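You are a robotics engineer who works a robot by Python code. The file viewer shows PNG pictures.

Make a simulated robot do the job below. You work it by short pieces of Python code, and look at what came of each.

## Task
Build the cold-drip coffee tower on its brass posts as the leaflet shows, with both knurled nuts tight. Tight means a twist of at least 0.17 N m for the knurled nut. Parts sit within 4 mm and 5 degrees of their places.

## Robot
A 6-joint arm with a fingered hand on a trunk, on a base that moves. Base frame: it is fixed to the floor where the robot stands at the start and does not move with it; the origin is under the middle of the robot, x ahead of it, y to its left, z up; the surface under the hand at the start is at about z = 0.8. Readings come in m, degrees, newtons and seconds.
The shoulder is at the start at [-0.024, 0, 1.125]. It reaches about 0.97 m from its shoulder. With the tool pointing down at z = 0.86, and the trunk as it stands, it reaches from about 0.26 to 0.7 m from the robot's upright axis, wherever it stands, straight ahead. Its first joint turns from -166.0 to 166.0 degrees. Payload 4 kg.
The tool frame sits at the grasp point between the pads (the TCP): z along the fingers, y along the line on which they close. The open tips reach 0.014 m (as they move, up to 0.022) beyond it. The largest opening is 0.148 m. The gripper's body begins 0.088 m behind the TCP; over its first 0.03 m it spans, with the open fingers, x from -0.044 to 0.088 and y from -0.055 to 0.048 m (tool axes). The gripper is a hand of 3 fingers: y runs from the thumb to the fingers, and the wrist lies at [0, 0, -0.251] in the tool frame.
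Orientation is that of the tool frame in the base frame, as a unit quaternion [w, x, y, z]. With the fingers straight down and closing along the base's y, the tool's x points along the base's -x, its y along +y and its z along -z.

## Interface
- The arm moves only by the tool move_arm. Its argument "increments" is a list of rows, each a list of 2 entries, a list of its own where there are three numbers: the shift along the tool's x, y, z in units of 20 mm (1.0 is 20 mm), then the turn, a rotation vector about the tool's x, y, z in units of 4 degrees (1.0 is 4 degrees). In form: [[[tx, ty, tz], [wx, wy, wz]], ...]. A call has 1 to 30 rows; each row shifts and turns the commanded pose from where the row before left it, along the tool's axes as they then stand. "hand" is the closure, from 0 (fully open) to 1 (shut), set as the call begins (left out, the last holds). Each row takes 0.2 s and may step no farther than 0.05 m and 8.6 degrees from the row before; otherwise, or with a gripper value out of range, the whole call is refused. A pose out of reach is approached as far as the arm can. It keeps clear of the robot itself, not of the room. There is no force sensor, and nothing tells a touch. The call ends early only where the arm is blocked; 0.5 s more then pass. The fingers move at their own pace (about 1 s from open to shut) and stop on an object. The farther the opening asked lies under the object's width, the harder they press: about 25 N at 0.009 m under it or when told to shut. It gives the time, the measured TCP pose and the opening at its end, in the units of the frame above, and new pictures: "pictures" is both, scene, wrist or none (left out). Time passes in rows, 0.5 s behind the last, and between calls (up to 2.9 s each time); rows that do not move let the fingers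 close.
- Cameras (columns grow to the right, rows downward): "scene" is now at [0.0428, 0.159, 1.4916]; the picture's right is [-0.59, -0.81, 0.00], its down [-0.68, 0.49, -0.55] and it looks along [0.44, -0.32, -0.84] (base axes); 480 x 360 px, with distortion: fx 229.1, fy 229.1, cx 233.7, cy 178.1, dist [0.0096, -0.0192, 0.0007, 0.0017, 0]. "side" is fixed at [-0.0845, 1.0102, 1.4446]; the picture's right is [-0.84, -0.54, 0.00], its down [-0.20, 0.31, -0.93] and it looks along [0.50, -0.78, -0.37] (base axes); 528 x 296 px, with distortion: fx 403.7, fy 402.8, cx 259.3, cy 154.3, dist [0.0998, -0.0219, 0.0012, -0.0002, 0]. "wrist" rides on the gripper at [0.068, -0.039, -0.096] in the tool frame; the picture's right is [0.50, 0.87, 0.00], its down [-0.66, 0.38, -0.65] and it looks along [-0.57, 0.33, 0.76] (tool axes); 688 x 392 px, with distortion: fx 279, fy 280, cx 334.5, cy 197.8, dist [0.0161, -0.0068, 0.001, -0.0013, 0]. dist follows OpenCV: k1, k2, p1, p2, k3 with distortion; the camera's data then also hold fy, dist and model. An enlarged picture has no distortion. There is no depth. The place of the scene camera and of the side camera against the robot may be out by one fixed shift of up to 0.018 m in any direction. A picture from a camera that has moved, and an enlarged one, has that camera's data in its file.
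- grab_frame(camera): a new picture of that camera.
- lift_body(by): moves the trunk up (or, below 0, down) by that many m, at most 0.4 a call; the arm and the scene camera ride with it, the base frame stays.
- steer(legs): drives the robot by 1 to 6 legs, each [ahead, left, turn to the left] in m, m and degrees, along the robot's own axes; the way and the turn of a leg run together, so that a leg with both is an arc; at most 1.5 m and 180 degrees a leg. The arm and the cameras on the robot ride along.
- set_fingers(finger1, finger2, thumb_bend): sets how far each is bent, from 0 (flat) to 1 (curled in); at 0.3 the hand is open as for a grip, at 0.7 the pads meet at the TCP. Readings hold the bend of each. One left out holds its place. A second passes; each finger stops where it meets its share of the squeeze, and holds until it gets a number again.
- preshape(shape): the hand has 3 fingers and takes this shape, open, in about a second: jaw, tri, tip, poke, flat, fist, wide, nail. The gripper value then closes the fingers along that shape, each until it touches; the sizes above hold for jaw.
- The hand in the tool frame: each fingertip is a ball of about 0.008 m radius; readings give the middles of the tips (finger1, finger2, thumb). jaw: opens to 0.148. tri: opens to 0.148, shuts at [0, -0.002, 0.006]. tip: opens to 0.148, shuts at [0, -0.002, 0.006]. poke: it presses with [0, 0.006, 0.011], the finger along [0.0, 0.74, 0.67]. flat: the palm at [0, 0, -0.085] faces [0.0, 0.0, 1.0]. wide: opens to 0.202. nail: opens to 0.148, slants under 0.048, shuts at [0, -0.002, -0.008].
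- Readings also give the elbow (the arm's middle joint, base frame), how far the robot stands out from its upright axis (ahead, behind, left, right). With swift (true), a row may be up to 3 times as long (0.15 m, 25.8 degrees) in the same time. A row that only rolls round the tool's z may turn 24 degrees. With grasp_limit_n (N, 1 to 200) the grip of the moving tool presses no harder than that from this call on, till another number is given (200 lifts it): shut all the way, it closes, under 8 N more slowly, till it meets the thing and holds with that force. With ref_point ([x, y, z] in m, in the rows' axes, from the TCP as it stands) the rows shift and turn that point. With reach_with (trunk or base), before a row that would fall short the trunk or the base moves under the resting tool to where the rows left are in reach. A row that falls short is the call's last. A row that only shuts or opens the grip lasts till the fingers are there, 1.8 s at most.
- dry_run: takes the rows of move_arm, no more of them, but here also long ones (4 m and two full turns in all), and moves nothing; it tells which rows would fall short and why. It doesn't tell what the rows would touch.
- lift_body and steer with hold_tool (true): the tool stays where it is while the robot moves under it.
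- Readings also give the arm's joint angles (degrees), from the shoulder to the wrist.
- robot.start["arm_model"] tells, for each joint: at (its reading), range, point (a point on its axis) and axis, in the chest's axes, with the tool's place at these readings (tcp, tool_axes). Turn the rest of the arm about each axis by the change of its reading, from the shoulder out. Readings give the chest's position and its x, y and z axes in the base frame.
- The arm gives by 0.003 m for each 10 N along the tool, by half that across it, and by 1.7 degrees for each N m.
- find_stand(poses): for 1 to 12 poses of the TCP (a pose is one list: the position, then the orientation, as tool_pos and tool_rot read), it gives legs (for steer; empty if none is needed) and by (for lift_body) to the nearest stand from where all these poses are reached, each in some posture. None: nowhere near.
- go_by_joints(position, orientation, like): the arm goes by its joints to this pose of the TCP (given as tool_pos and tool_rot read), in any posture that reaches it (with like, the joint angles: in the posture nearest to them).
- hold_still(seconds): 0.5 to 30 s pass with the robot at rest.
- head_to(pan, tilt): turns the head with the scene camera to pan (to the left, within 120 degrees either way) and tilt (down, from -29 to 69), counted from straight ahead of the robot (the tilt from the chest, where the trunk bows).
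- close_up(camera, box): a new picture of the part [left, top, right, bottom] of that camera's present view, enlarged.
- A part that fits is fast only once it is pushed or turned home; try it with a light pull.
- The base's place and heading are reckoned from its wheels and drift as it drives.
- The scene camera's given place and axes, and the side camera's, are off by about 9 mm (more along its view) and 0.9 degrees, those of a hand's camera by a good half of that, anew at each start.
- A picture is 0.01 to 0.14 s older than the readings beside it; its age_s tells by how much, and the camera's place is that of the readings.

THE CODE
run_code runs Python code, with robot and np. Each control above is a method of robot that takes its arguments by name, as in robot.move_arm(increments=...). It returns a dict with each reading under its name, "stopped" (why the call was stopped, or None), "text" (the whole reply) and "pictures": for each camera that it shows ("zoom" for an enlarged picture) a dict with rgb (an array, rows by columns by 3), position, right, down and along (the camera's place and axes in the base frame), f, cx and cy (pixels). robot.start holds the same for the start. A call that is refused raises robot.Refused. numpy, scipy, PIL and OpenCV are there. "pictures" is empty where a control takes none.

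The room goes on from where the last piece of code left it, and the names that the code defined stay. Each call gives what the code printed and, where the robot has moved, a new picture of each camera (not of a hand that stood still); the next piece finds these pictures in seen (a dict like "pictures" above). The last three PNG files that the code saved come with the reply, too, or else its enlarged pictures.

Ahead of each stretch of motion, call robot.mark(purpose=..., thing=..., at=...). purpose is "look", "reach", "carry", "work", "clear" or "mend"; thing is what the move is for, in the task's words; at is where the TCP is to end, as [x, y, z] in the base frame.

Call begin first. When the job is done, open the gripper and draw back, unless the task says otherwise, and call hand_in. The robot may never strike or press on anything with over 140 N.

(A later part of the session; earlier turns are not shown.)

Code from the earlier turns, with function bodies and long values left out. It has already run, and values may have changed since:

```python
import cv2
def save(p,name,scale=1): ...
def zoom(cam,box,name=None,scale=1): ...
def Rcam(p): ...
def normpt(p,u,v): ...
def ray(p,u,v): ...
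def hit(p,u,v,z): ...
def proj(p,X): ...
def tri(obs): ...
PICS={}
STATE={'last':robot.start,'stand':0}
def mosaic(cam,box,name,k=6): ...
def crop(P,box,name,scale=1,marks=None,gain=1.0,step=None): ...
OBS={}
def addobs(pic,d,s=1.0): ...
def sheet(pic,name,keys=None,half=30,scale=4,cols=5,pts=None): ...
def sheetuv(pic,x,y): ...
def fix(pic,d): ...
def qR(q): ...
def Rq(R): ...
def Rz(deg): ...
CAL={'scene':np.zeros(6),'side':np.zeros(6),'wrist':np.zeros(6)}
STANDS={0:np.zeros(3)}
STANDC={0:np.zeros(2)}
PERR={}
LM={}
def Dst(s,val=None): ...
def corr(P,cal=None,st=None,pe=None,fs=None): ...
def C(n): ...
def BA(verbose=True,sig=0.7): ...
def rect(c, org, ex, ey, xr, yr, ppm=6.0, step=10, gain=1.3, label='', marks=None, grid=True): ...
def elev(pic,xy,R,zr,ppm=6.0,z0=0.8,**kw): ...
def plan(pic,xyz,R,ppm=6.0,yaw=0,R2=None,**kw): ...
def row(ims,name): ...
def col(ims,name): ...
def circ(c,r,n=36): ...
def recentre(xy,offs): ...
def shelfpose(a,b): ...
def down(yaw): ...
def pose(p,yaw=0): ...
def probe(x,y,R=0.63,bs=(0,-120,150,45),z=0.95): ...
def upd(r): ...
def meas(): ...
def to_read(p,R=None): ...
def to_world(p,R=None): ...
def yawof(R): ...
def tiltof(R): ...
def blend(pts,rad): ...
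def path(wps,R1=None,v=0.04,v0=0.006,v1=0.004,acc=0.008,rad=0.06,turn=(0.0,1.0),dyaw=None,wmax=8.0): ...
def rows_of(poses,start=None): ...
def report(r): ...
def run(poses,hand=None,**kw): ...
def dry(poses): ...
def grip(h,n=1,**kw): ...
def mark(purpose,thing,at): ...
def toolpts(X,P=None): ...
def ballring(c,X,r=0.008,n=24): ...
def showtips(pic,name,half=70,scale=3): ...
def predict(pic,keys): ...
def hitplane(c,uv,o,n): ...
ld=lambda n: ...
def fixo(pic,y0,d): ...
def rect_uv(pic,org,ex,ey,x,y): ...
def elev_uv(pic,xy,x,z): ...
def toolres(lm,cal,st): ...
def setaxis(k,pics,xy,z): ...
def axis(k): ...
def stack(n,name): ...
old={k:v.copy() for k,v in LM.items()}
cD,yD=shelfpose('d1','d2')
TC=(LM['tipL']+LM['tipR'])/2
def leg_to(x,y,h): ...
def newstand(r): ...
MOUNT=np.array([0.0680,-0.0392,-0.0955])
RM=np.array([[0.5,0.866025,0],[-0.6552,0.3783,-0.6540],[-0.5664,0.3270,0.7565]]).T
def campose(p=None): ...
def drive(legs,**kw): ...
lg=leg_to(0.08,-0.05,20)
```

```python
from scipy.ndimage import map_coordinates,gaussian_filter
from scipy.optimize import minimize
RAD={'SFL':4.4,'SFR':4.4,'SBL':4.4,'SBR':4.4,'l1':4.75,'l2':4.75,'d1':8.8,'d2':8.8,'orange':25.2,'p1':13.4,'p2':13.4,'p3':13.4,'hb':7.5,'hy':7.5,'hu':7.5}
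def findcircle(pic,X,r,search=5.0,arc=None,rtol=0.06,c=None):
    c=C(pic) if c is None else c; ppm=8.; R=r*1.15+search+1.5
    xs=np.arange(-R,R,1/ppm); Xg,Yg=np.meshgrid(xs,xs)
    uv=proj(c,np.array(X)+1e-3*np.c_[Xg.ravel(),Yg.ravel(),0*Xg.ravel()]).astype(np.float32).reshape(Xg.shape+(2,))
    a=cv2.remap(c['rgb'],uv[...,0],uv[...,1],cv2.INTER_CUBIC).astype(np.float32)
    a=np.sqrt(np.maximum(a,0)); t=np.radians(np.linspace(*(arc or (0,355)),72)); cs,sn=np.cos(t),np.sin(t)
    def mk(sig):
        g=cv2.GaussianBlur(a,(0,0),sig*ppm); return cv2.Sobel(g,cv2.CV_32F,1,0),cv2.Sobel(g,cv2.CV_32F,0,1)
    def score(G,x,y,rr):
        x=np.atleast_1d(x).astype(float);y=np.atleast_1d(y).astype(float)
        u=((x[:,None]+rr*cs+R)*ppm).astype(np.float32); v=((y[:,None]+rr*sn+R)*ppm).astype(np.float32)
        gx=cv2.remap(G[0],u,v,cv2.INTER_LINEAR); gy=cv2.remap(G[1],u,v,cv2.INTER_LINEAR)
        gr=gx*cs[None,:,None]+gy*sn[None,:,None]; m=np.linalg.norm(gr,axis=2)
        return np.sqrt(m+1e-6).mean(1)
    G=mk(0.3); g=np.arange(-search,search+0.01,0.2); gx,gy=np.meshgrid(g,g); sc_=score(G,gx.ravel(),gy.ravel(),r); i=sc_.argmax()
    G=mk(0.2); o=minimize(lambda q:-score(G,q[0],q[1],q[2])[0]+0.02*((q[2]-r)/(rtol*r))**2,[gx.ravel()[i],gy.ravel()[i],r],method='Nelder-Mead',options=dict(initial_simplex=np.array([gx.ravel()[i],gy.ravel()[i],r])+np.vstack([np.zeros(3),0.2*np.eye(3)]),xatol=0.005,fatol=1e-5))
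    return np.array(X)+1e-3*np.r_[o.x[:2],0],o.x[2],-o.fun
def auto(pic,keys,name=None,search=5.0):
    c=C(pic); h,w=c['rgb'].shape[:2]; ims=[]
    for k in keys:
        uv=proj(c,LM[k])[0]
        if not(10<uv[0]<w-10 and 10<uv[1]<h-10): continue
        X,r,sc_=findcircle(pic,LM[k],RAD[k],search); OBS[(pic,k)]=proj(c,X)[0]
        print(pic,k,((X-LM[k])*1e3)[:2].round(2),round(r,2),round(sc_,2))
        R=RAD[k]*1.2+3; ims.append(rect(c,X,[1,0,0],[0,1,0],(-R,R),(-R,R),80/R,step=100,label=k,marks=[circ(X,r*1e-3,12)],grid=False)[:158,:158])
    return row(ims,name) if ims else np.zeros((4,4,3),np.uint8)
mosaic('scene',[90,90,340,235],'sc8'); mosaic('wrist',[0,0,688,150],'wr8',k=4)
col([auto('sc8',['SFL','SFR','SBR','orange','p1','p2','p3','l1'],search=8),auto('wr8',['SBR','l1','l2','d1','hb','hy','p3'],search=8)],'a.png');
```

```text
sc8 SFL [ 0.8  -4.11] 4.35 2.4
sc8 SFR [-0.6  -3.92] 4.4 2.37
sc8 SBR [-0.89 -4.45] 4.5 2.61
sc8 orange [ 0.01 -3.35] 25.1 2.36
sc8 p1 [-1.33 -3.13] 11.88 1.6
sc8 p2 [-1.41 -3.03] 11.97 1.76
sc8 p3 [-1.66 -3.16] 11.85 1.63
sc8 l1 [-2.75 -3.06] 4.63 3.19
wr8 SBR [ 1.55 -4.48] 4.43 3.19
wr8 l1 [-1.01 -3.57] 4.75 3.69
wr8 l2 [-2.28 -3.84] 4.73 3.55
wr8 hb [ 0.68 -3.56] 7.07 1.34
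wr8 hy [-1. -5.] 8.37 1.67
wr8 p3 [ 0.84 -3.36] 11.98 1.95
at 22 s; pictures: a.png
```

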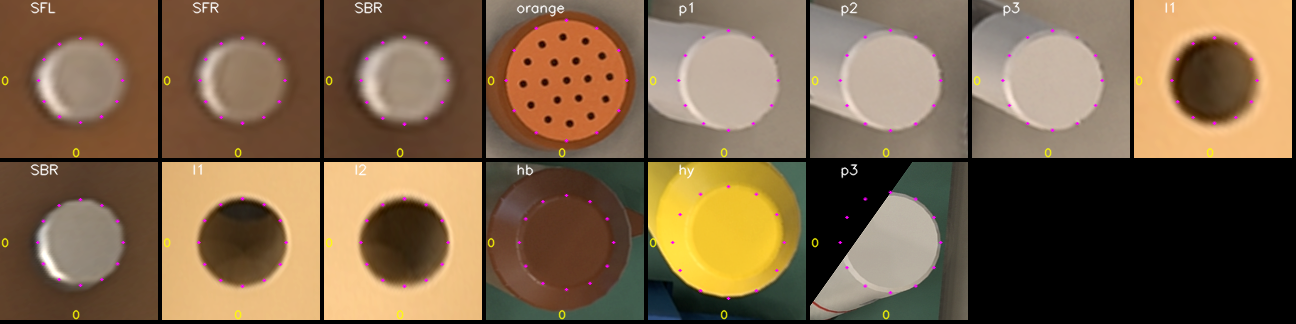

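```python
import io,contextlib
RAD.update(p1=11.9,p2=11.9,p3=11.9,hb=7.05,hy=7.05,hu=7.05)
OBS.pop(('wr8','p3'))
rows_=[]
with contextlib.redirect_stdout(io.StringIO()):
    rows_.append(auto('sc8',['p1','p2','p3'],search=5)); OBS.pop(('wr8','hy'))
    for pic in ['sc0','sc1','sd0','wr0','wr6','wr7']:
        ks=[k for (pn,k) in OBS if pn==pic and k in RAD and k not in('hb','hy','hu','orange')]
        before={k:OBS[(pic,k)].copy() for k in ks}
        rows_.append(auto(pic,ks,search=1.5))
col(rows_,'a.png')
old={k:v.copy() for k,v in LM.items()}
s=BA(); print(toolres(LM,CAL,STANDS)*0.6)
for k in ['tipL','tipR','SFL','d1','d2','l1','l2','nut1','nut2','knob','orange']: print(k,LM[k],((LM[k]-old[k])*1e3).round(1))
print(np.linalg.norm(LM['tipL']-LM['tipR']))
for k,v in PERR.items(): print(k,np.r_[np.degrees(v[:3]),v[3:]*1e3].round(2))
```

```text
sc0 23 rms 0.23 {}
sc1 12 rms 0.18 {}
sc8 8 rms 0.16 {}
sd0 24 rms 0.23 {}
wr0 17 rms 0.26 {}
wr1 6 rms 0.10 {}
wr6 3 rms 0.21 {}
wr7 7 rms 0.11 {}
wr8 4 rms 0.20 {}
scene [ 0.31 -0.41  0.31] [-3.3  4.1  2.7] 0.0002
side [-0.09 -0.23  0.29] [  2.4   4.7 -10.2] -0.0003
wrist [0.05 0.09 0.32] [ 0.4  3.1 -5.9] -0.0005
stand 1 [-0.1  1.5] 0.32
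[ 0.1578  0.1896 -0.0286]
tipL [0.6021 0.3151 1.1459] [ 0.  -0.4 -0.1]
tipR [0.5704 0.1379 1.146 ] [ 0.1 -0.3 -0. ]
SFL [0.5504 0.3395 0.8208] [-0.2 -0.5 -0.1]
d1 [ 0.2855 -0.5797  0.8121] [-0.2  1.2  0.9]
d2 [ 0.2379 -0.7534  0.8121] [0.  1.  0.9]
l1 [ 0.3589 -0.2922  0.8122] [-0.2  0.   0.6]
l2 [ 0.3179 -0.4672  0.8123] [-0.2  0.4  0.6]
nut1 [0.8041 0.3014 0.8316] [-0.4 -0.4  0. ]
nut2 [ 0.7775 -0.4536  0.829 ] [ 0.1 -0.2 -0.2]
knob [0.738  0.2849 0.8739] [-0.1 -0.4 -0.1]
orange [0.436  0.1888 0.8191] [-0.1 -0.3  0.1]
0.179944637807443
sc0 [ 0.02  0.01 -0.01 -0.17  0.07  0.08]
wr0 [-0.01 -0.04 -0.01  0.24 -0.06  0.3 ]
sc1 [ 0.01  0.01 -0.   -0.11  0.06  0.05]
wr1 [ 0.    0.02 -0.   -0.14 -0.07 -0.23]
wr6 [-0.01  0.07 -0.01 -0.18  0.11  0.15]
wr7 [-0.01 -0.09 -0.    0.62 -0.09  0.41]
sc8 [-0.01 -0.04  0.01  0.33  0.   -0.15]
wr8 [ 0.01 -0.    0.01 -0.33 -0.   -0.51]
at 22 s; pictures: a.png
```

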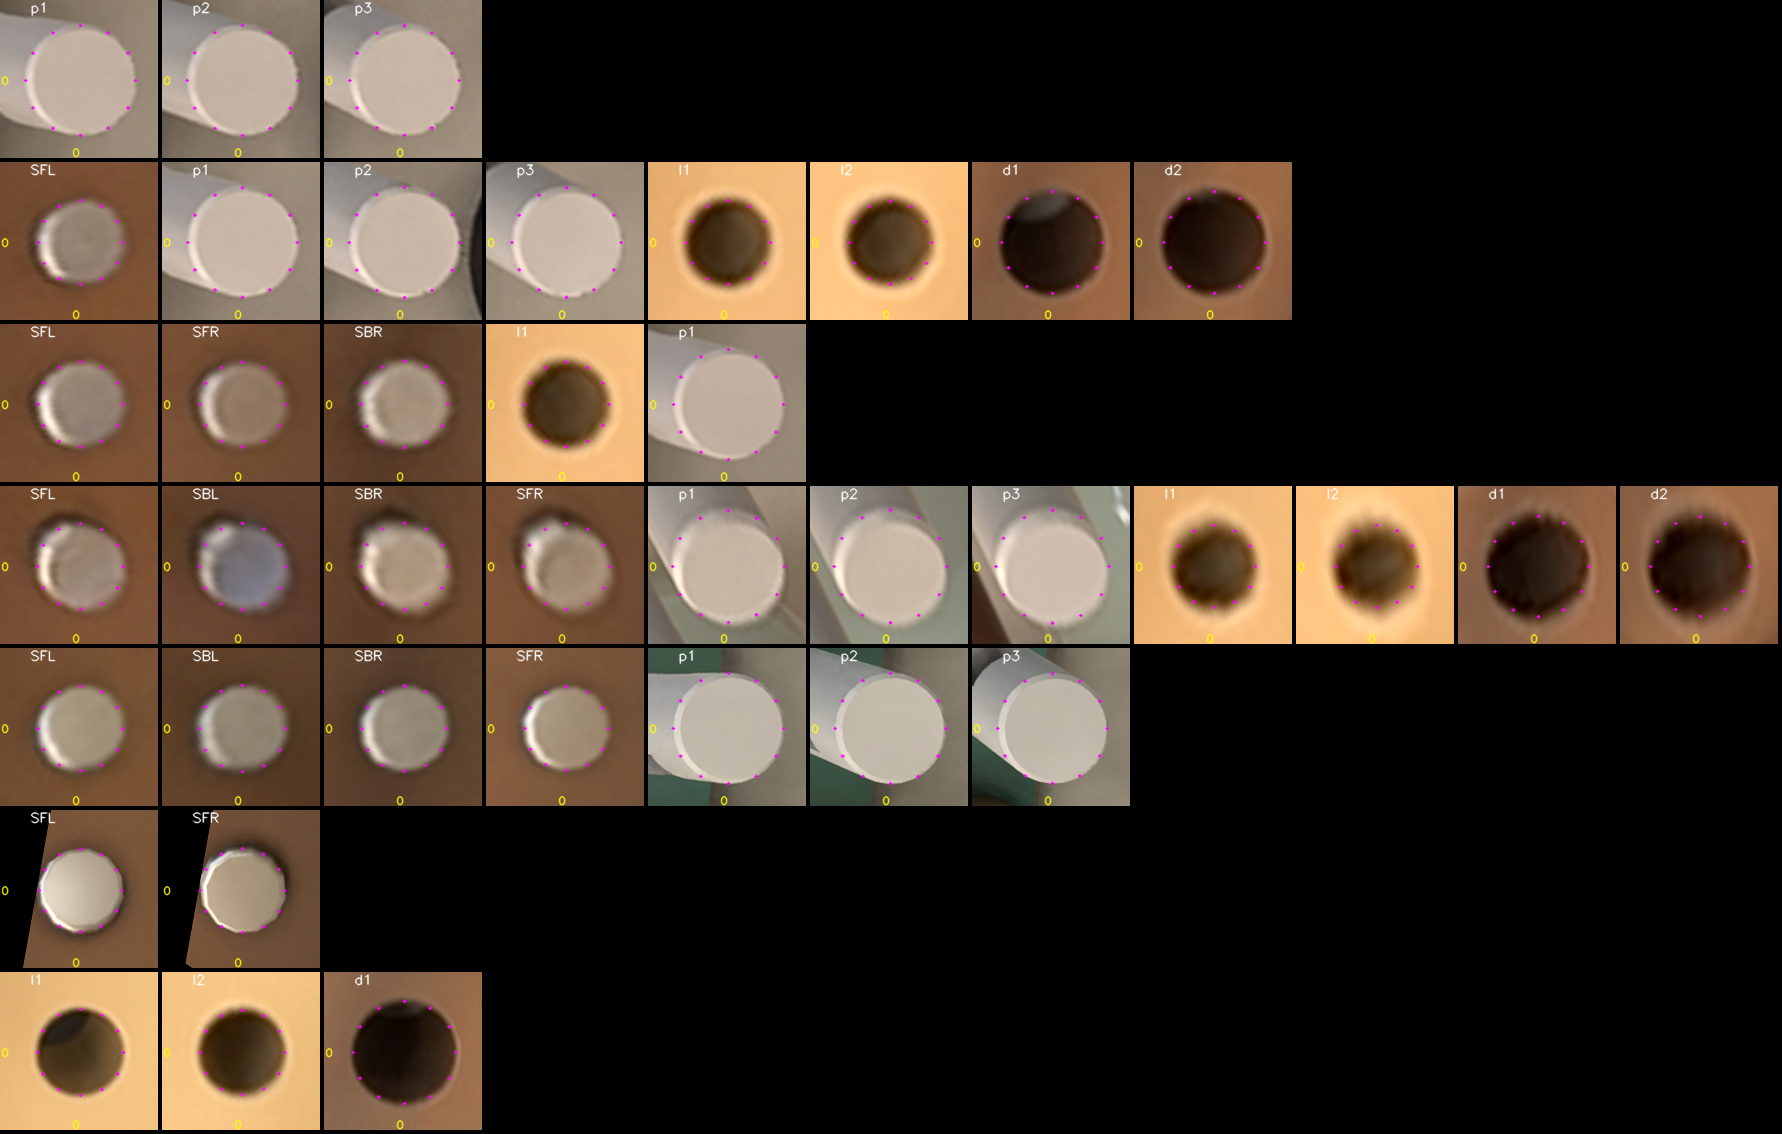

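```python
cD,yD=shelfpose('d1','d2'); TC=(LM['tipL']+LM['tipR'])/2; RD=down(yD-180)
g=cD+RD[:,1]*0.009
mark('reach','dark shelf',[*g[:2],0.815])
ps=path([[0.32,-0.45,1.0],[g[0],g[1]+0.01,0.92],[g[0],g[1],0.855]],RD,v=0.045,rad=[0.12,0.04],turn=(0,0.8),v1=0.005)
dry(ps)
r=run(ps,hand=0.135)
```

```text
19 rows: every row is in reach
t 26.3 stopped None | world [ 0.2719 -0.6676  0.853 ] yaw -105.05 tilt [0.09 0.07] | meas-cmd mm [ 1.6  1.3 -2. ] deg [ 0.07 -0.09  0.27]
   width 0.1289 tips [[0.0622, 0.0361, 0.0062], [-0.0629, 0.0358, 0.0065], [-0.0006, -0.0726, 0.0059]] q [90.9, 60.5, 0.0, 65.9, 9.5, 54.2, -61.1] trunk [-0.275, 0.042]
at 26 s; pictures: scene, wrist, side
```

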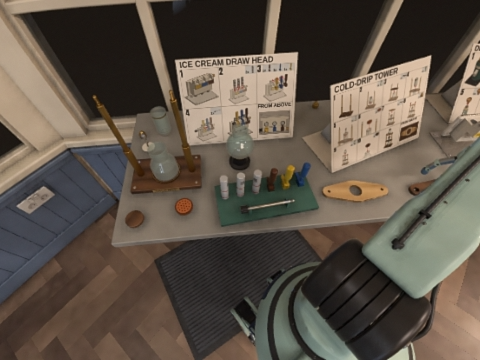

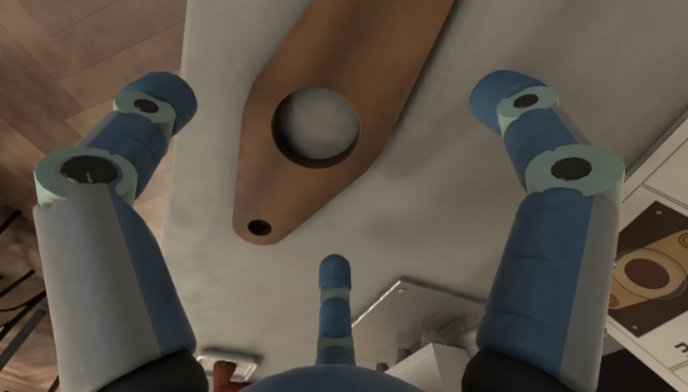

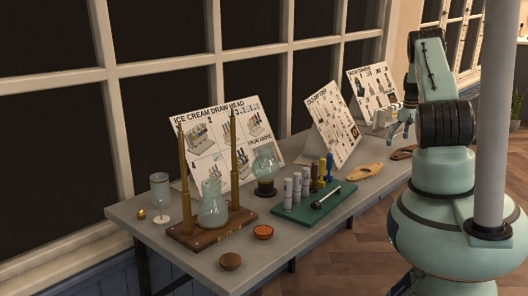

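```python
def toolw(P):
    p,R=campose(P); Rs,ts=Dst(P['stand']); return Rs@p+ts,Rs@R
mosaic('wrist',[225,75,375,255],'wr9',k=4)
Xc,rc,_=findcircle('wr9',cD,25,8); X2,r2,_=findcircle('wr9',LM['d2'],8.8,8)
print((Xc-cD)*1e3,rc,(X2-LM['d2'])*1e3,r2,np.linalg.norm(Xc-X2))
pw,Rw=toolw(PICS['wr9']); print(pw,yawof(Rw),Rw.T@(Xc-pw),Rw.T@(X2-pw))
row([plan('wr9',cD,120,5,yD,60,marks=[circ(Xc,rc*1e-3),circ(X2,r2*1e-3)])],'a.png')
```

```text
[-0.1604  2.3636  0.    ] 24.844531624007857 [-0.0879  2.7885  0.    ] 8.876403914054647 0.08963973311053336
[ 0.272  -0.667   0.8529] -105.0564872646454 [-0.0002 -0.0109  0.0408] [-0.0898 -0.0114  0.0406]
at 26 s; pictures: a.png
```

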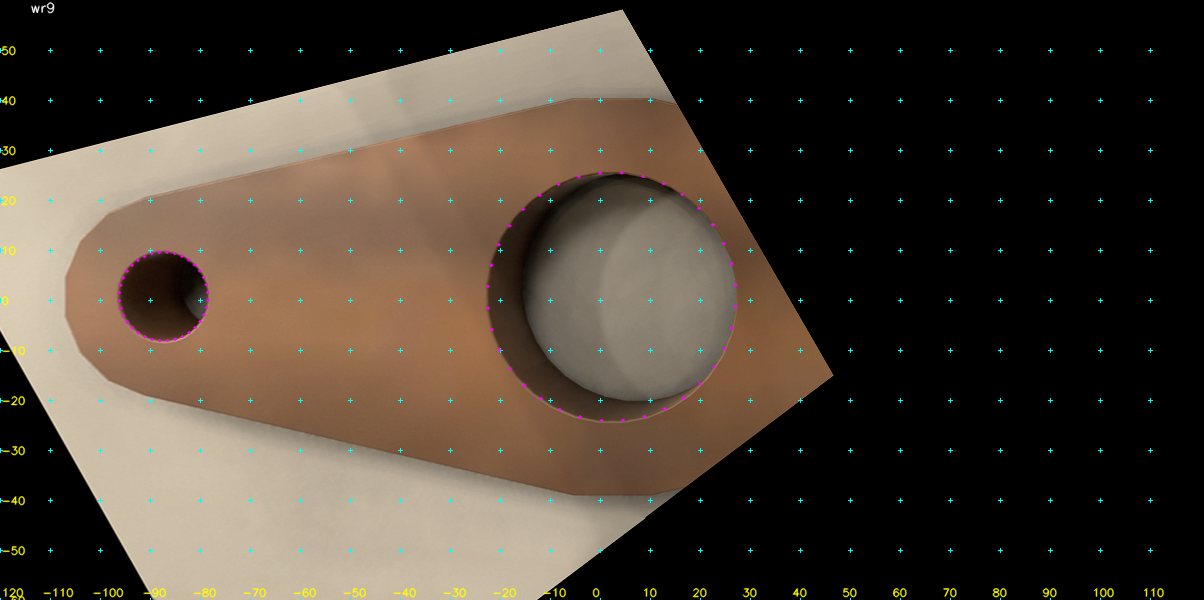

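```python
def relmove(dw,dyaw=0,via=None,**kw):
    p,R=STATE['cmd']; pw,Rw=to_world(p,R)
    return path(([pw+via] if via is not None else [])+[pw+np.array(dw)],Rz(dyaw)@Rw,**kw)
d=Rw@np.array([-0.0002,-0.0019,0.038])
r=run(relmove(d,-0.27,v=0.014,v0=0.006,v1=0.002,acc=0.004))
mosaic('wrist',[190,110,375,320],'wr10',k=4)
def shelf_in_tool(pic,z,guess=(0,-9),rc=24.9,rh=8.88,search=6):
    P=PICS[pic]; pw,Rw=toolw(P); c=C(pic)
    ct=dict(c); ct.update(position=Rw.T@(c['position']-pw),right=Rw.T@c['right'],down=Rw.T@c['down'],along=Rw.T@c['along'])
    A,ra,_=findcircle(pic,[guess[0]*1e-3,guess[1]*1e-3,z],rc,search,c=ct); B,rb,_=findcircle(pic,[guess[0]*1e-3-0.09,guess[1]*1e-3,z],rh,search,c=ct)
    k=0.09/np.linalg.norm(A-B); o=ct['position']; A2=o+(A-o)*k; B2=o+(B-o)*k
    print('in tool: centre',(A2*1e3).round(2),'hole',(B2*1e3).round(2),'r',round(ra*k,2),round(rb*k,2),'angle',np.degrees(np.arctan2((A-B)[1],(A-B)[0])).round(2))
    img=rect(ct,[0,0,z],[1,0,0],[0,1,0],(-115,45),(-60,40),6,marks=[circ(A,ra*1e-3),circ(B,rb*1e-3)])
    return A2,B2,img,ct
A,B,img,ct=shelf_in_tool('wr10',0.003); row([img],'a.png')
```

```text
t 27.6 stopped None | world [ 0.2694 -0.669   0.8157] yaw -105.62 tilt [0.02 0.16] | meas-cmd mm [ 1.  -0.4 -1.3] deg [ 0.16 -0.02 -0.03]
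   width 0.1289 tips [[0.0622, 0.0361, 0.0062], [-0.0629, 0.0358, 0.0065], [-0.0006, -0.0726, 0.0059]] q [90.6, 64.2, 0.0, 65.0, 9.9, 51.5, -60.9] trunk [-0.275, 0.042]
in tool: centre [ 0.99 -9.35  4.01] hole [-89.01  -9.2    4.01] r 25.09 8.9 angle -0.1
at 28 s; pictures: scene, wrist, side, a.png
```

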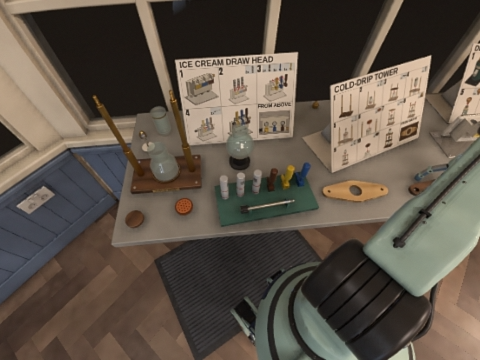

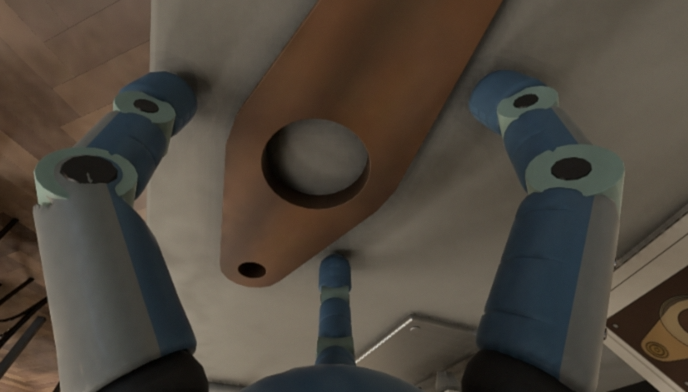

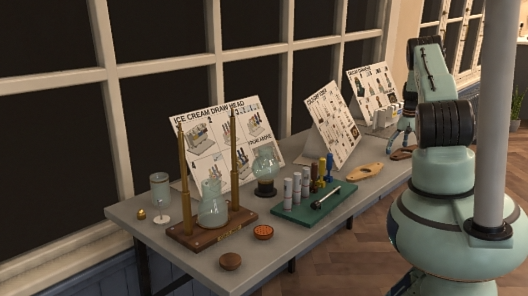

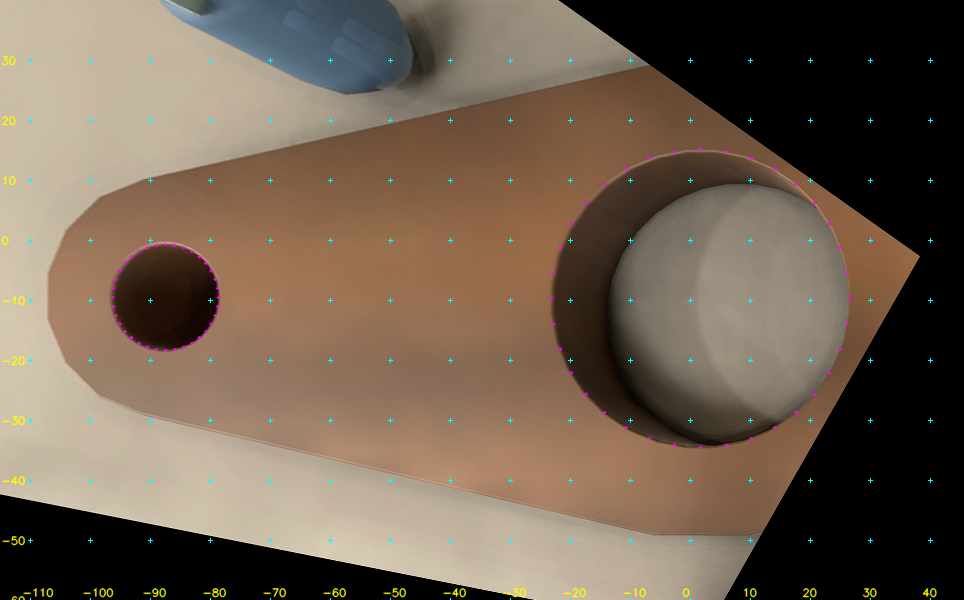

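```python
p,R=STATE['cmd']
q=p+R@np.array([0.0005,0,0.0012])
r=run([(q,R)]*5,hand=1.0,grasp_limit_n=20)
mosaic('wrist',[190,110,375,320],'wr11',k=4)
A,B,img,ct=shelf_in_tool('wr11',0.003); row([img],'a.png')
```

```text
t 29.1 stopped None | world [ 0.27   -0.6674  0.8144] yaw -105.62 tilt [0.09 0.07] | meas-cmd mm [ 1.4  0.6 -1.4] deg [ 0.07 -0.09 -0.03]
   width 0.1048 tips [[0.0483, 0.0271, 0.006], [-0.0484, 0.0276, 0.0061], [0.0003, -0.0699, 0.006]] q [90.7, 64.1, 0.0, 65.6, 10.0, 51.0, -61.1] trunk [-0.275, 0.042]
in tool: centre [  0.2  -11.76   3.08] hole [-89.75 -14.88   3.08] r 24.88 8.95 angle 1.99
at 30 s; pictures: scene, wrist, side, a.png
```

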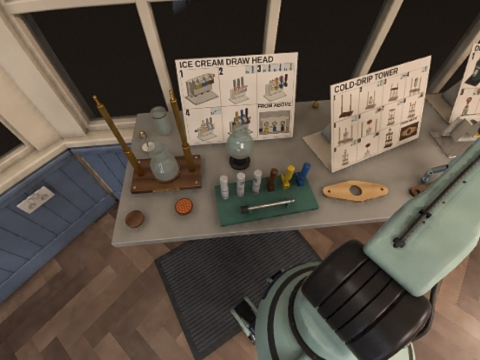

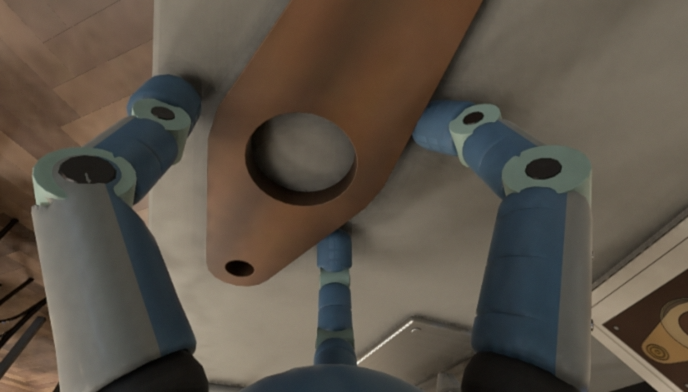

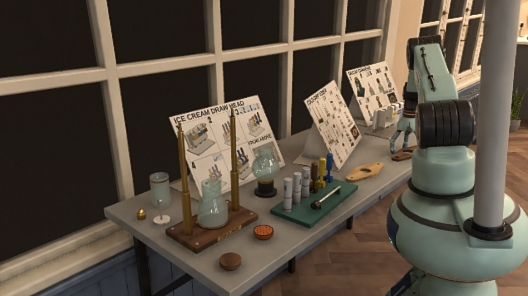

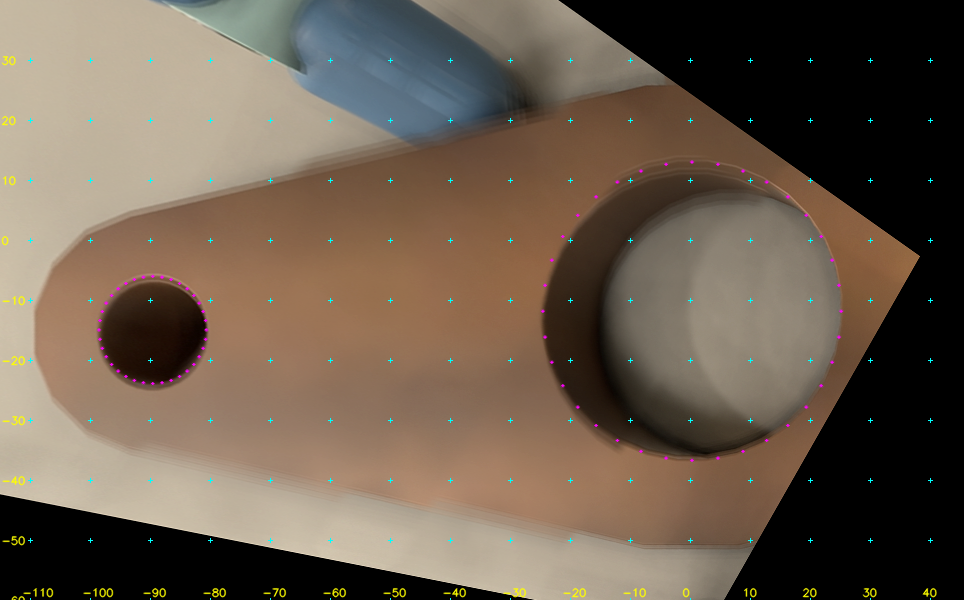

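```python
r=robot.grab_frame(camera='wrist'); save(r['pictures']['wrist'],'a.png')
p=zoom('wrist',[120,55,270,155],'b.png')
p=zoom('side',[378,120,430,168],'c.png',2)
print(STATE['last']['text'])
```

```text
time_s: 29.1
tool_pos: [0.2667, -0.67, 0.8144]
tool_rot: [0.0, 0.798, 0.602, 0.001]
gripper_width: 0.1048
shape: jaw
bend: [0.44, 0.44, 0.38]
fingertips: [[0.0483, 0.0271, 0.006], [-0.0484, 0.0276, 0.0061], [0.0003, -0.0699, 0.006]]
joint angles: [90.7, 64.1, 0.0, 65.6, 10.0, 51.0, -61.1]
elbow: [0.193, -0.3882, 1.2523]
joints allow a turn about the tool's z of: [230.0, -110.0]
trunk travel left (down, up): [-0.275, 0.042]
robot x, y, heading: [0.082, -0.0532, 20.1]
stands out: [0.26, 0.278, 0.353, 0.725]
chest position: [0.0324, -0.0691, 1.1299]
chest axes: [[0.9315, 0.3389, -0.1323], [-0.3419, 0.9397, 0.0], [0.1243, 0.0452, 0.9912]]
head pan, tilt: [-35.9, 56.8]
at 31 s; pictures: a.png, b.png, c.png
```

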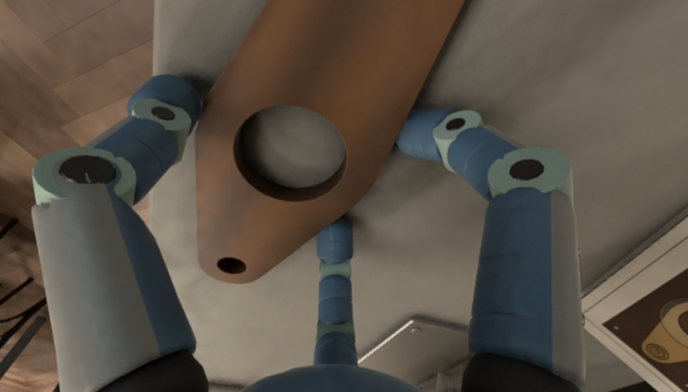

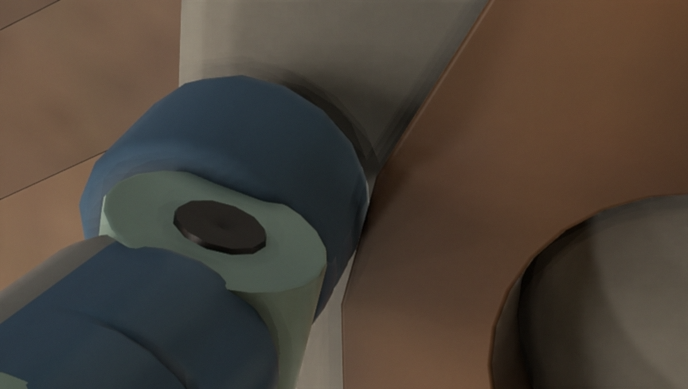

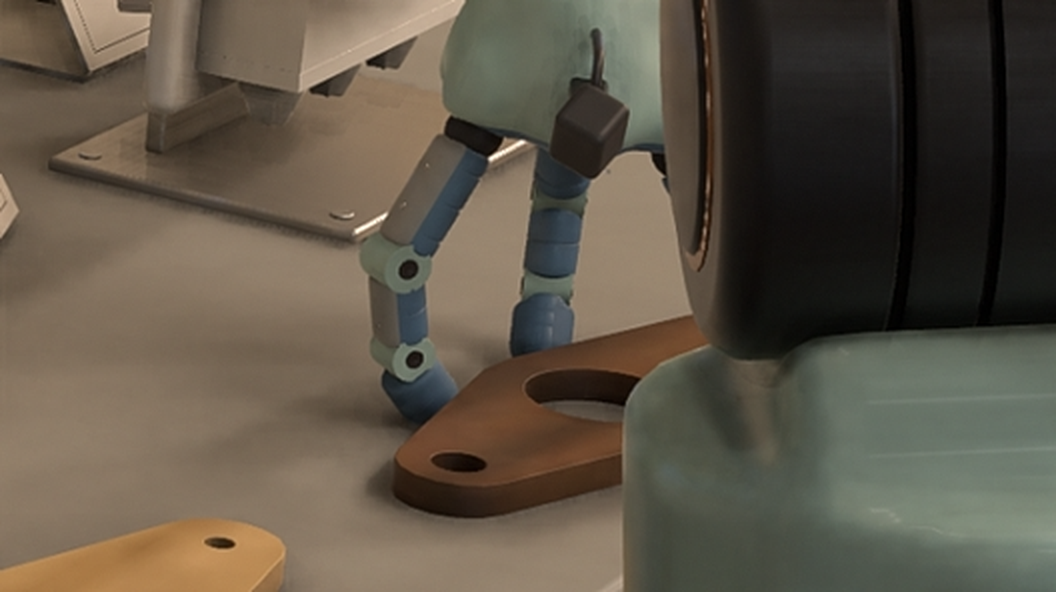

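```python
r=grip(1.0,n=2)
mosaic('wrist',[190,95,375,300],'wr12',k=4)
A,B,img,ct=shelf_in_tool('wr12',0.003,guess=(0,-22),search=8); row([img],'a.png')
```

```text
t 31.5 stopped None | world [ 0.2688 -0.6669  0.8131] yaw -105.62 tilt [0.02 0.16] | meas-cmd mm [ 0.2  1.2 -2.7] deg [ 0.16 -0.02 -0.03]
   width 0.0757 tips [[0.0222, 0.0193, 0.0026], [-0.0225, 0.0204, 0.0024], [0.0006, -0.0648, 0.005]] q [90.7, 64.1, 0.0, 65.5, 10.0, 51.0, -61.1] trunk [-0.275, 0.042]
in tool: centre [  2.08 -20.94   0.88] hole [-87.92 -20.83   0.88] r 24.79 8.94 angle -0.07
at 31 s; pictures: scene, wrist, side, a.png
```

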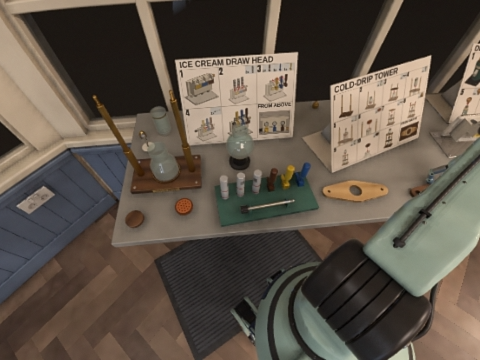

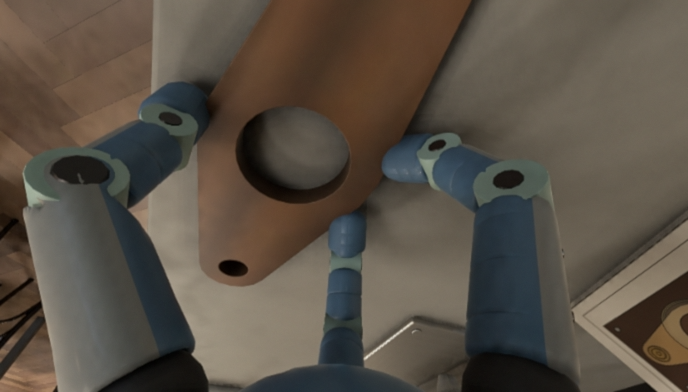

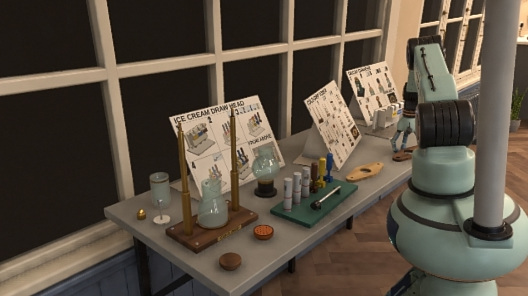

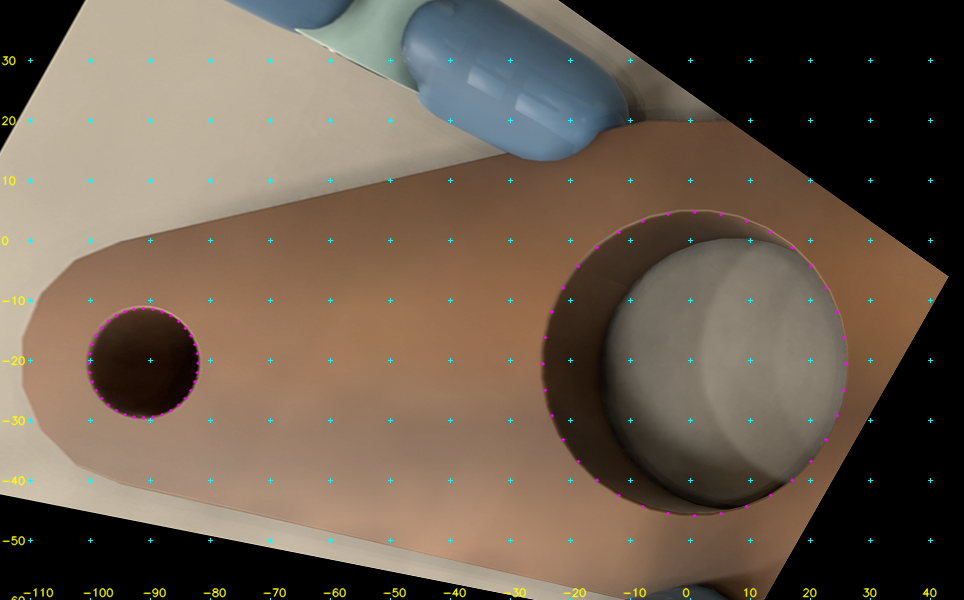

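```python
p=zoom('wrist',[120,55,270,155],'a.png')
p=zoom('wrist',[300,110,470,270],'b.png',1.5)
p=zoom('side',[385,130,425,168],'c.png',2)
```

```text
at 31 s; pictures: a.png, b.png, c.png
```

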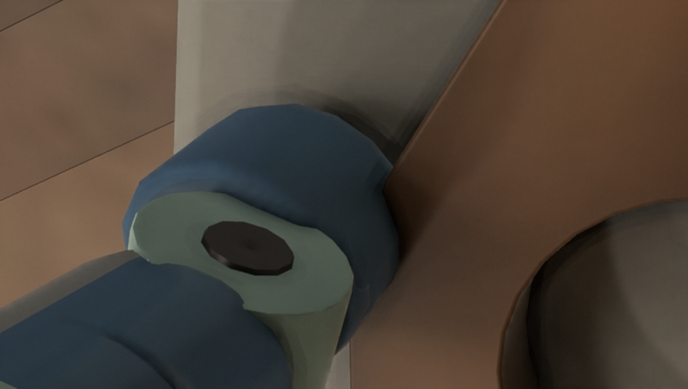

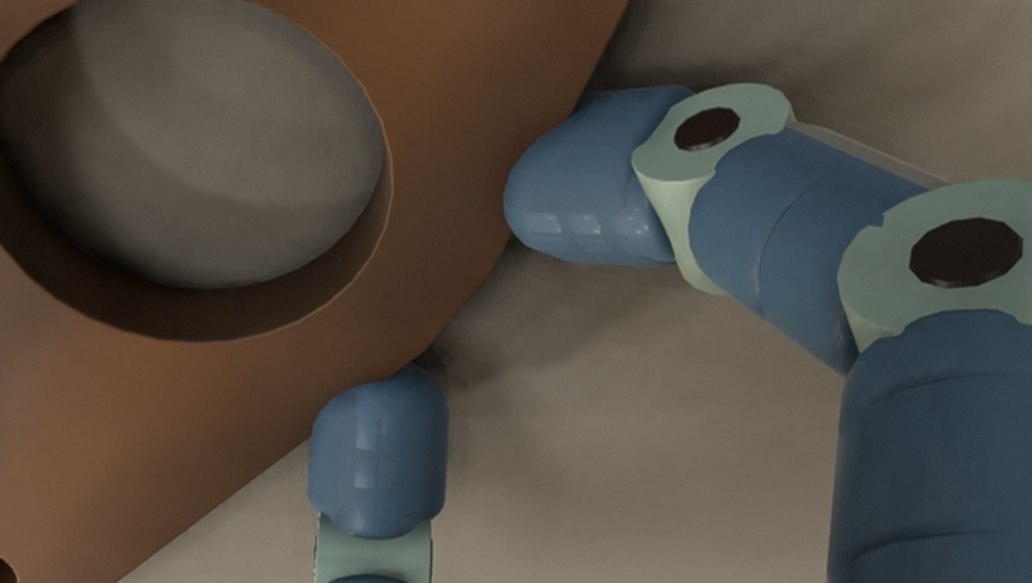

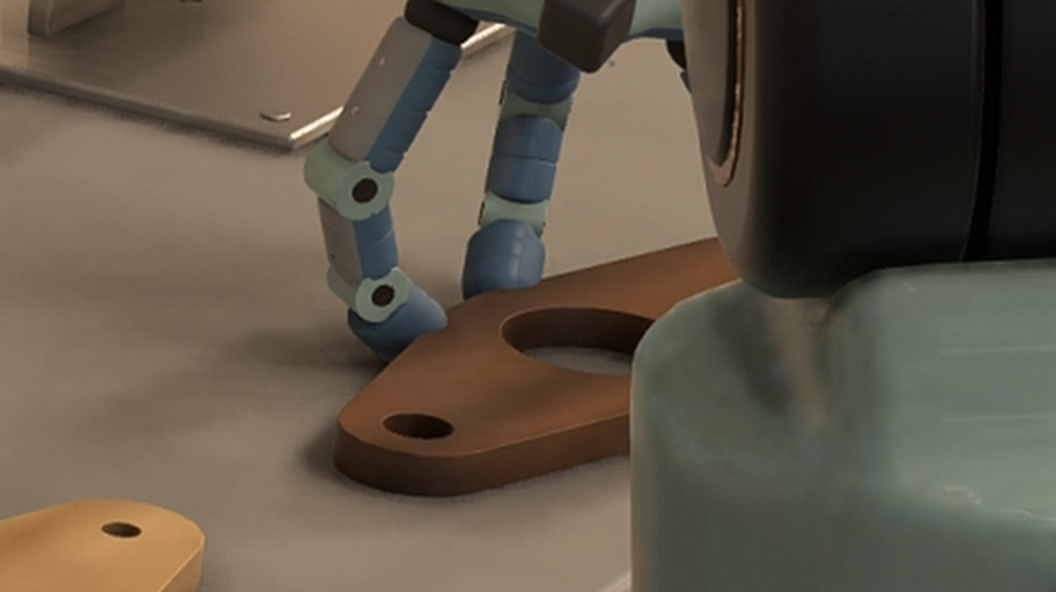

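```python
mark('carry','dark shelf',[*TC[:2],0.962])
r=run(relmove([0,0,0.02],v=0.008,v0=0.003,v1=0.006,acc=0.002))
mosaic('wrist',[190,95,375,300],'wr13',k=4)
A,B,img,ct=shelf_in_tool('wr13',0.001,guess=(2,-21),search=8); row([img],'a.png')
p=zoom('side',[385,122,425,166],'c.png',2)
```

```text
t 32.8 stopped None | world [ 0.2686 -0.6676  0.8372] yaw -105.62 tilt [0.09 0.07] | meas-cmd mm [0.  0.5 1.4] deg [ 0.07 -0.09 -0.03]
   width 0.0748 tips [[0.0231, 0.0183, 0.0038], [-0.022, 0.0191, 0.004], [0.0009, -0.0668, 0.005]] q [90.9, 61.9, 0.0, 66.1, 9.7, 52.6, -61.0] trunk [-0.275, 0.042]
in tool: centre [  1.74 -23.01   1.25] hole [-88.26 -23.11   1.25] r 24.87 8.95 angle 0.06
at 33 s; pictures: scene, wrist, side, a.png, c.png
```

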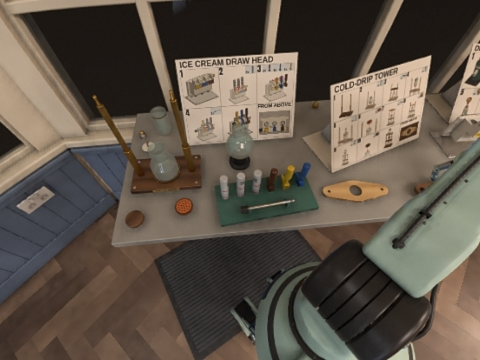

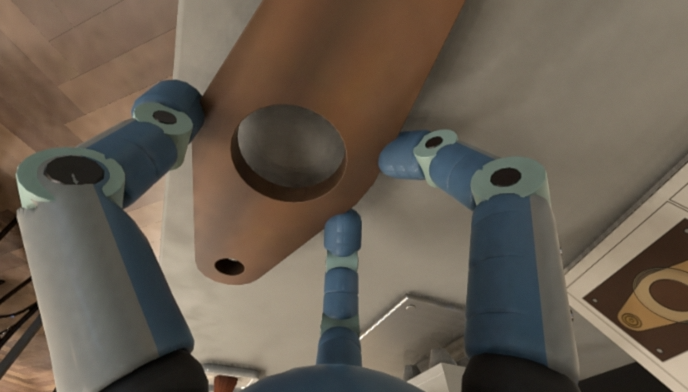

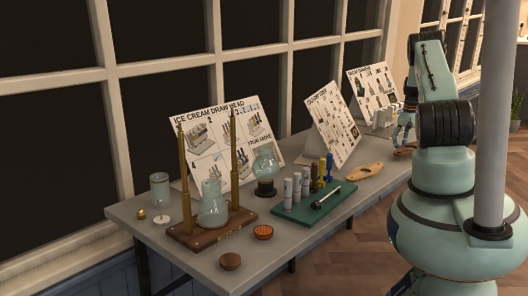

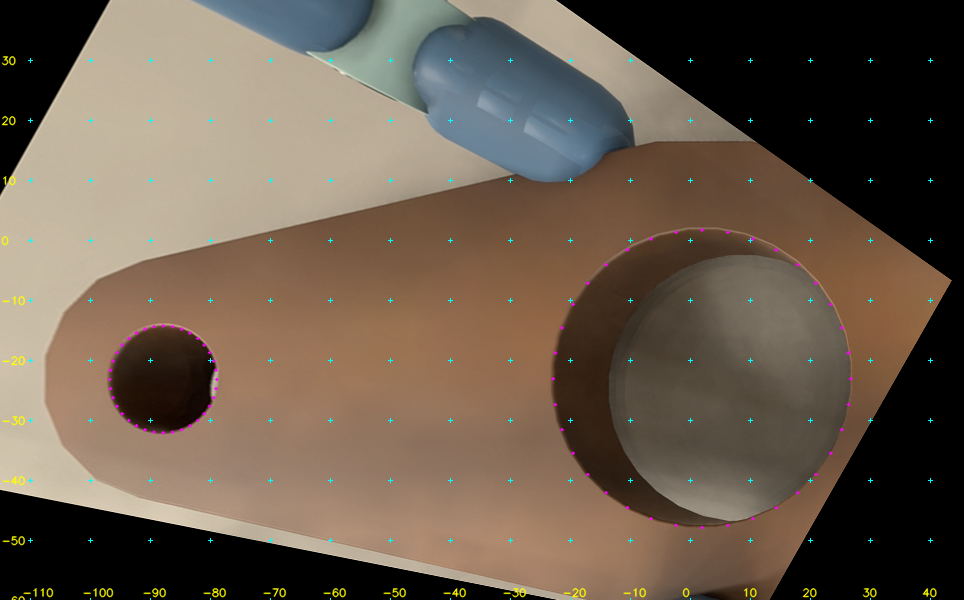

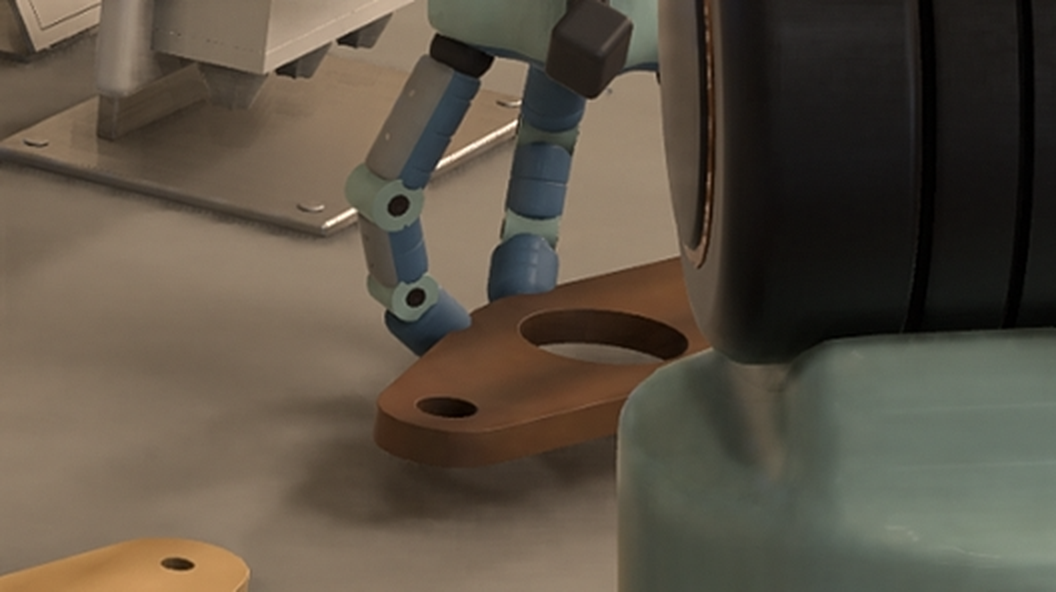

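```python
TC=(LM['tipL']+LM['tipR'])/2; dT=LM['tipL']-LM['tipR']; yT=np.degrees(np.arctan2(dT[1],dT[0])); print(TC,yT)
RT=down(yT+0.06-180)
g=np.r_[TC[:2],1.146+0.015+0.012]-RT@A; print(g)
pw=to_world(STATE['cmd'][0])[0]
ps=path([[pw[0]+0.005,pw[1]+0.01,0.99],[0.44,-0.22,1.19],[g[0],g[1]-0.03,1.2],g],RT,v=0.036,v0=0.008,acc=0.005,rad=[0.1,0.15,0.03],v1=0.004)
dry(ps)
print([ (q[1].round(2),q[2].round(3)) for q,_ in ps])
```

```text
[0.5863 0.2265 1.1459] 79.85719694210891
[0.6086 0.2208 1.1743]
37 rows: every row is in reach
[(np.float64(-0.67), np.float64(0.846)), (np.float64(-0.67), np.float64(0.861)), (np.float64(-0.67), np.float64(0.881)), (np.float64(-0.67), np.float64(0.905)), (np.float64(-0.66), np.float64(0.934)), (np.float64(-0.65), np.float64(0.965)), (np.float64(-0.63), np.float64(0.992)), (np.float64(-0.6), np.float64(1.014)), (np.float64(-0.57), np.float64(1.03)), (np.float64(-0.54), np.float64(1.044)), (np.float64(-0.51), np.float64(1.058)), (np.float64(-0.48), np.float64(1.072)), (np.float64(-0.45), np.float64(1.086)), (np.float64(-0.42), np.float64(1.1)), (np.float64(-0.39), np.float64(1.113)), (np.float64(-0.36), np.float64(1.127)), (np.float64(-0.33), np.float64(1.141)), (np.float64(-0.3), np.float64(1.153)), (np.float64(-0.27), np.float64(1.163)), (np.float64(-0.24), np.float64(1.172)), (np.float64(-0.2), np.float64(1.18)), (np.float64(-0.17), np.float64(1.186)), (np.float64(-0.14), np.float64(1.19)), (np.float64(-0.11), np.float64(1.192)), (np.float64(-0.08), np.float64(1.194)), (np.float64(-0.04), np.float64(1.194)), (np.float64(-0.01), np.float64(1.195)), (np.float64(0.02), np.float64(1.196)), (np.float64(0.05), np.float64(1.197)), (np.float64(0.09), np.float64(1.198)), (np.float64(0.12), np.float64(1.198)), (np.float64(0.15), np.float64(1.199)), (np.float64(0.17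), np.float64(1.199)), (np.float64(0.19), np.float64(1.193)), (np.float64(0.2), np.float64(1.185)), (np.float64(0.21), np.float64(1.178)), (np.float64(0.22), np.float64(1.174))]
at 33 s; pictures: scene, wrist, side
```

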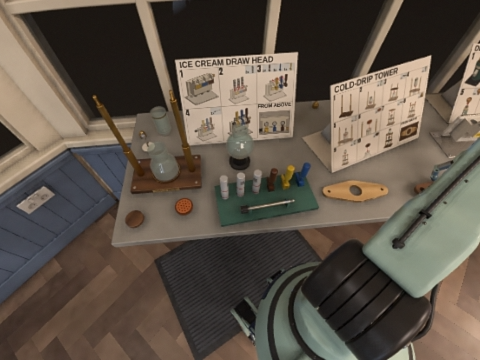

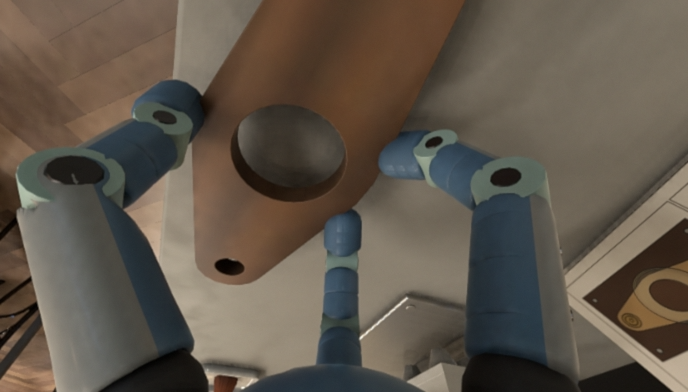

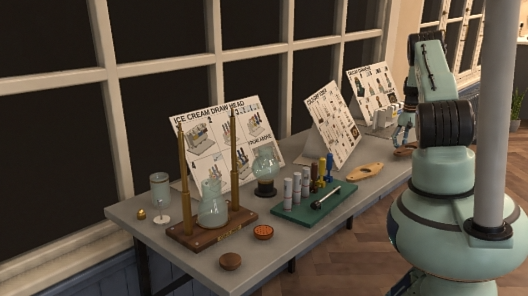

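```python
ps=path([[pw[0]+0.005,pw[1]+0.01,0.99],[0.44,-0.22,1.19],[g[0],g[1]-0.03,1.2],g],RT,v=0.0465,v0=0.008,acc=0.007,rad=[0.1,0.15,0.03],v1=0.004)
print(len(ps)); assert len(ps)<=30
r=run(ps)
```

```text
30
t 39.2 stopped None | world [0.608  0.2247 1.1734] yaw -100.23 tilt [ 0.24 -0.1 ] | meas-cmd mm [-0.6  4.  -0.9] deg [-0.1  -0.23 -0.15]
   width 0.0748 tips [[0.0251, 0.0172, 0.0041], [-0.022, 0.0179, 0.0038], [0.001, -0.0677, 0.0032]] q [-7.7, 32.8, 0.0, 49.6, -1.2, 90.0, 38.2] trunk [-0.275, 0.042]
at 39 s; pictures: scene, wrist, side
```

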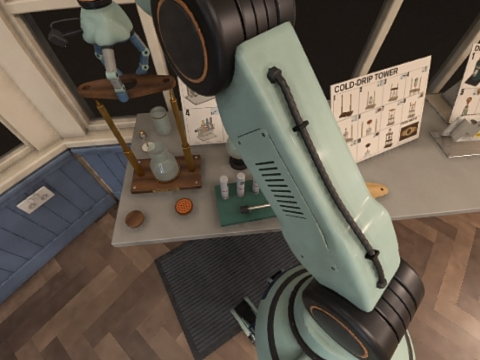

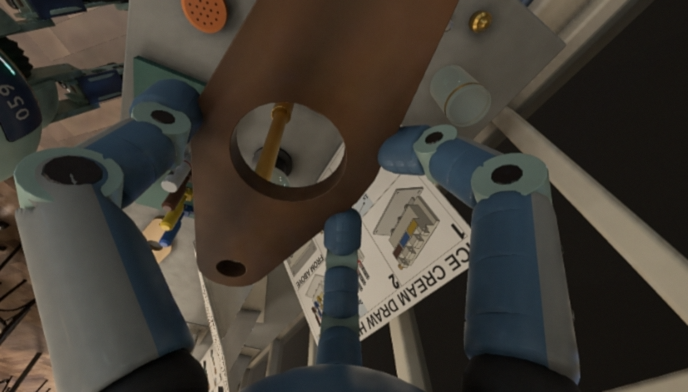

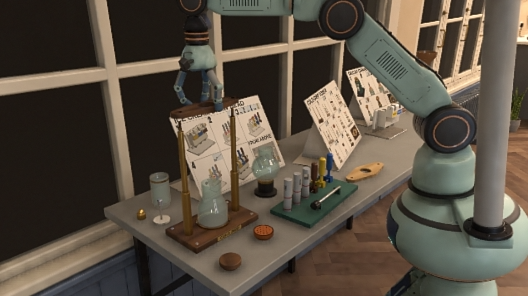

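```python
mosaic('scene',[70,60,195,125],'sc14'); mosaic('side',[160,85,248,134],'sd14'); mosaic('wrist',[190,95,375,300],'wr14',k=4)
def outline(n=8):
    pts=[]
    for sx in(1,-1):
        for sy in(1,-1):
            for t in np.linspace(0.08,0.92,n): pts.append([sx*(8.3+t*(94.2-8.3)),sy*(39.6+t*(19.1-39.6)),0])
    return np.array(pts)*1e-3
def shelfmodel(c,R,rh,rc):
    f=lambda X:X@R.T+c
    return [f(circ([0.09,0,0],rh,24)),f(circ([-0.09,0,0],rh,24)),f(circ([0,0,0],rc)),f(outline()),f(outline()-[0,0,0.012])]
A,B,img,ct=shelf_in_tool('wr14',0.001,guess=(2,-23),search=8)
pw,Rw=toolw(PICS['wr14']); cS=pw+Rw@A; e=Rw@(A-B); yS=np.degrees(np.arctan2(e[1],e[0])); print(pw,cS,yS,(cS-TC)*1e3)
M=shelfmodel(cS,Rz(yS),0.00895,0.0249)
for k,n in (('sc14','a'),('sd14','b')):
    P=PICS[k]; h,w=P['rgb'].shape[:2]; c=C(k)
    crop(P,[0,0,w,h],n+'.png',1500/w,gain=1.8,marks=[proj(c,m) for m in M]+[proj(c,LM['tipL']),proj(c,LM['tipR'])])
```

```text
in tool: centre [  3.04 -23.34  -0.2 ] hole [-86.95 -22.13  -0.2 ] r 24.71 8.9 angle -0.77
[0.6084 0.2231 1.1746] [0.586  0.2302 1.1747] 80.48544130545635 [-0.278   3.7292 28.7629]
at 39 s; pictures: a.png, b.png
```

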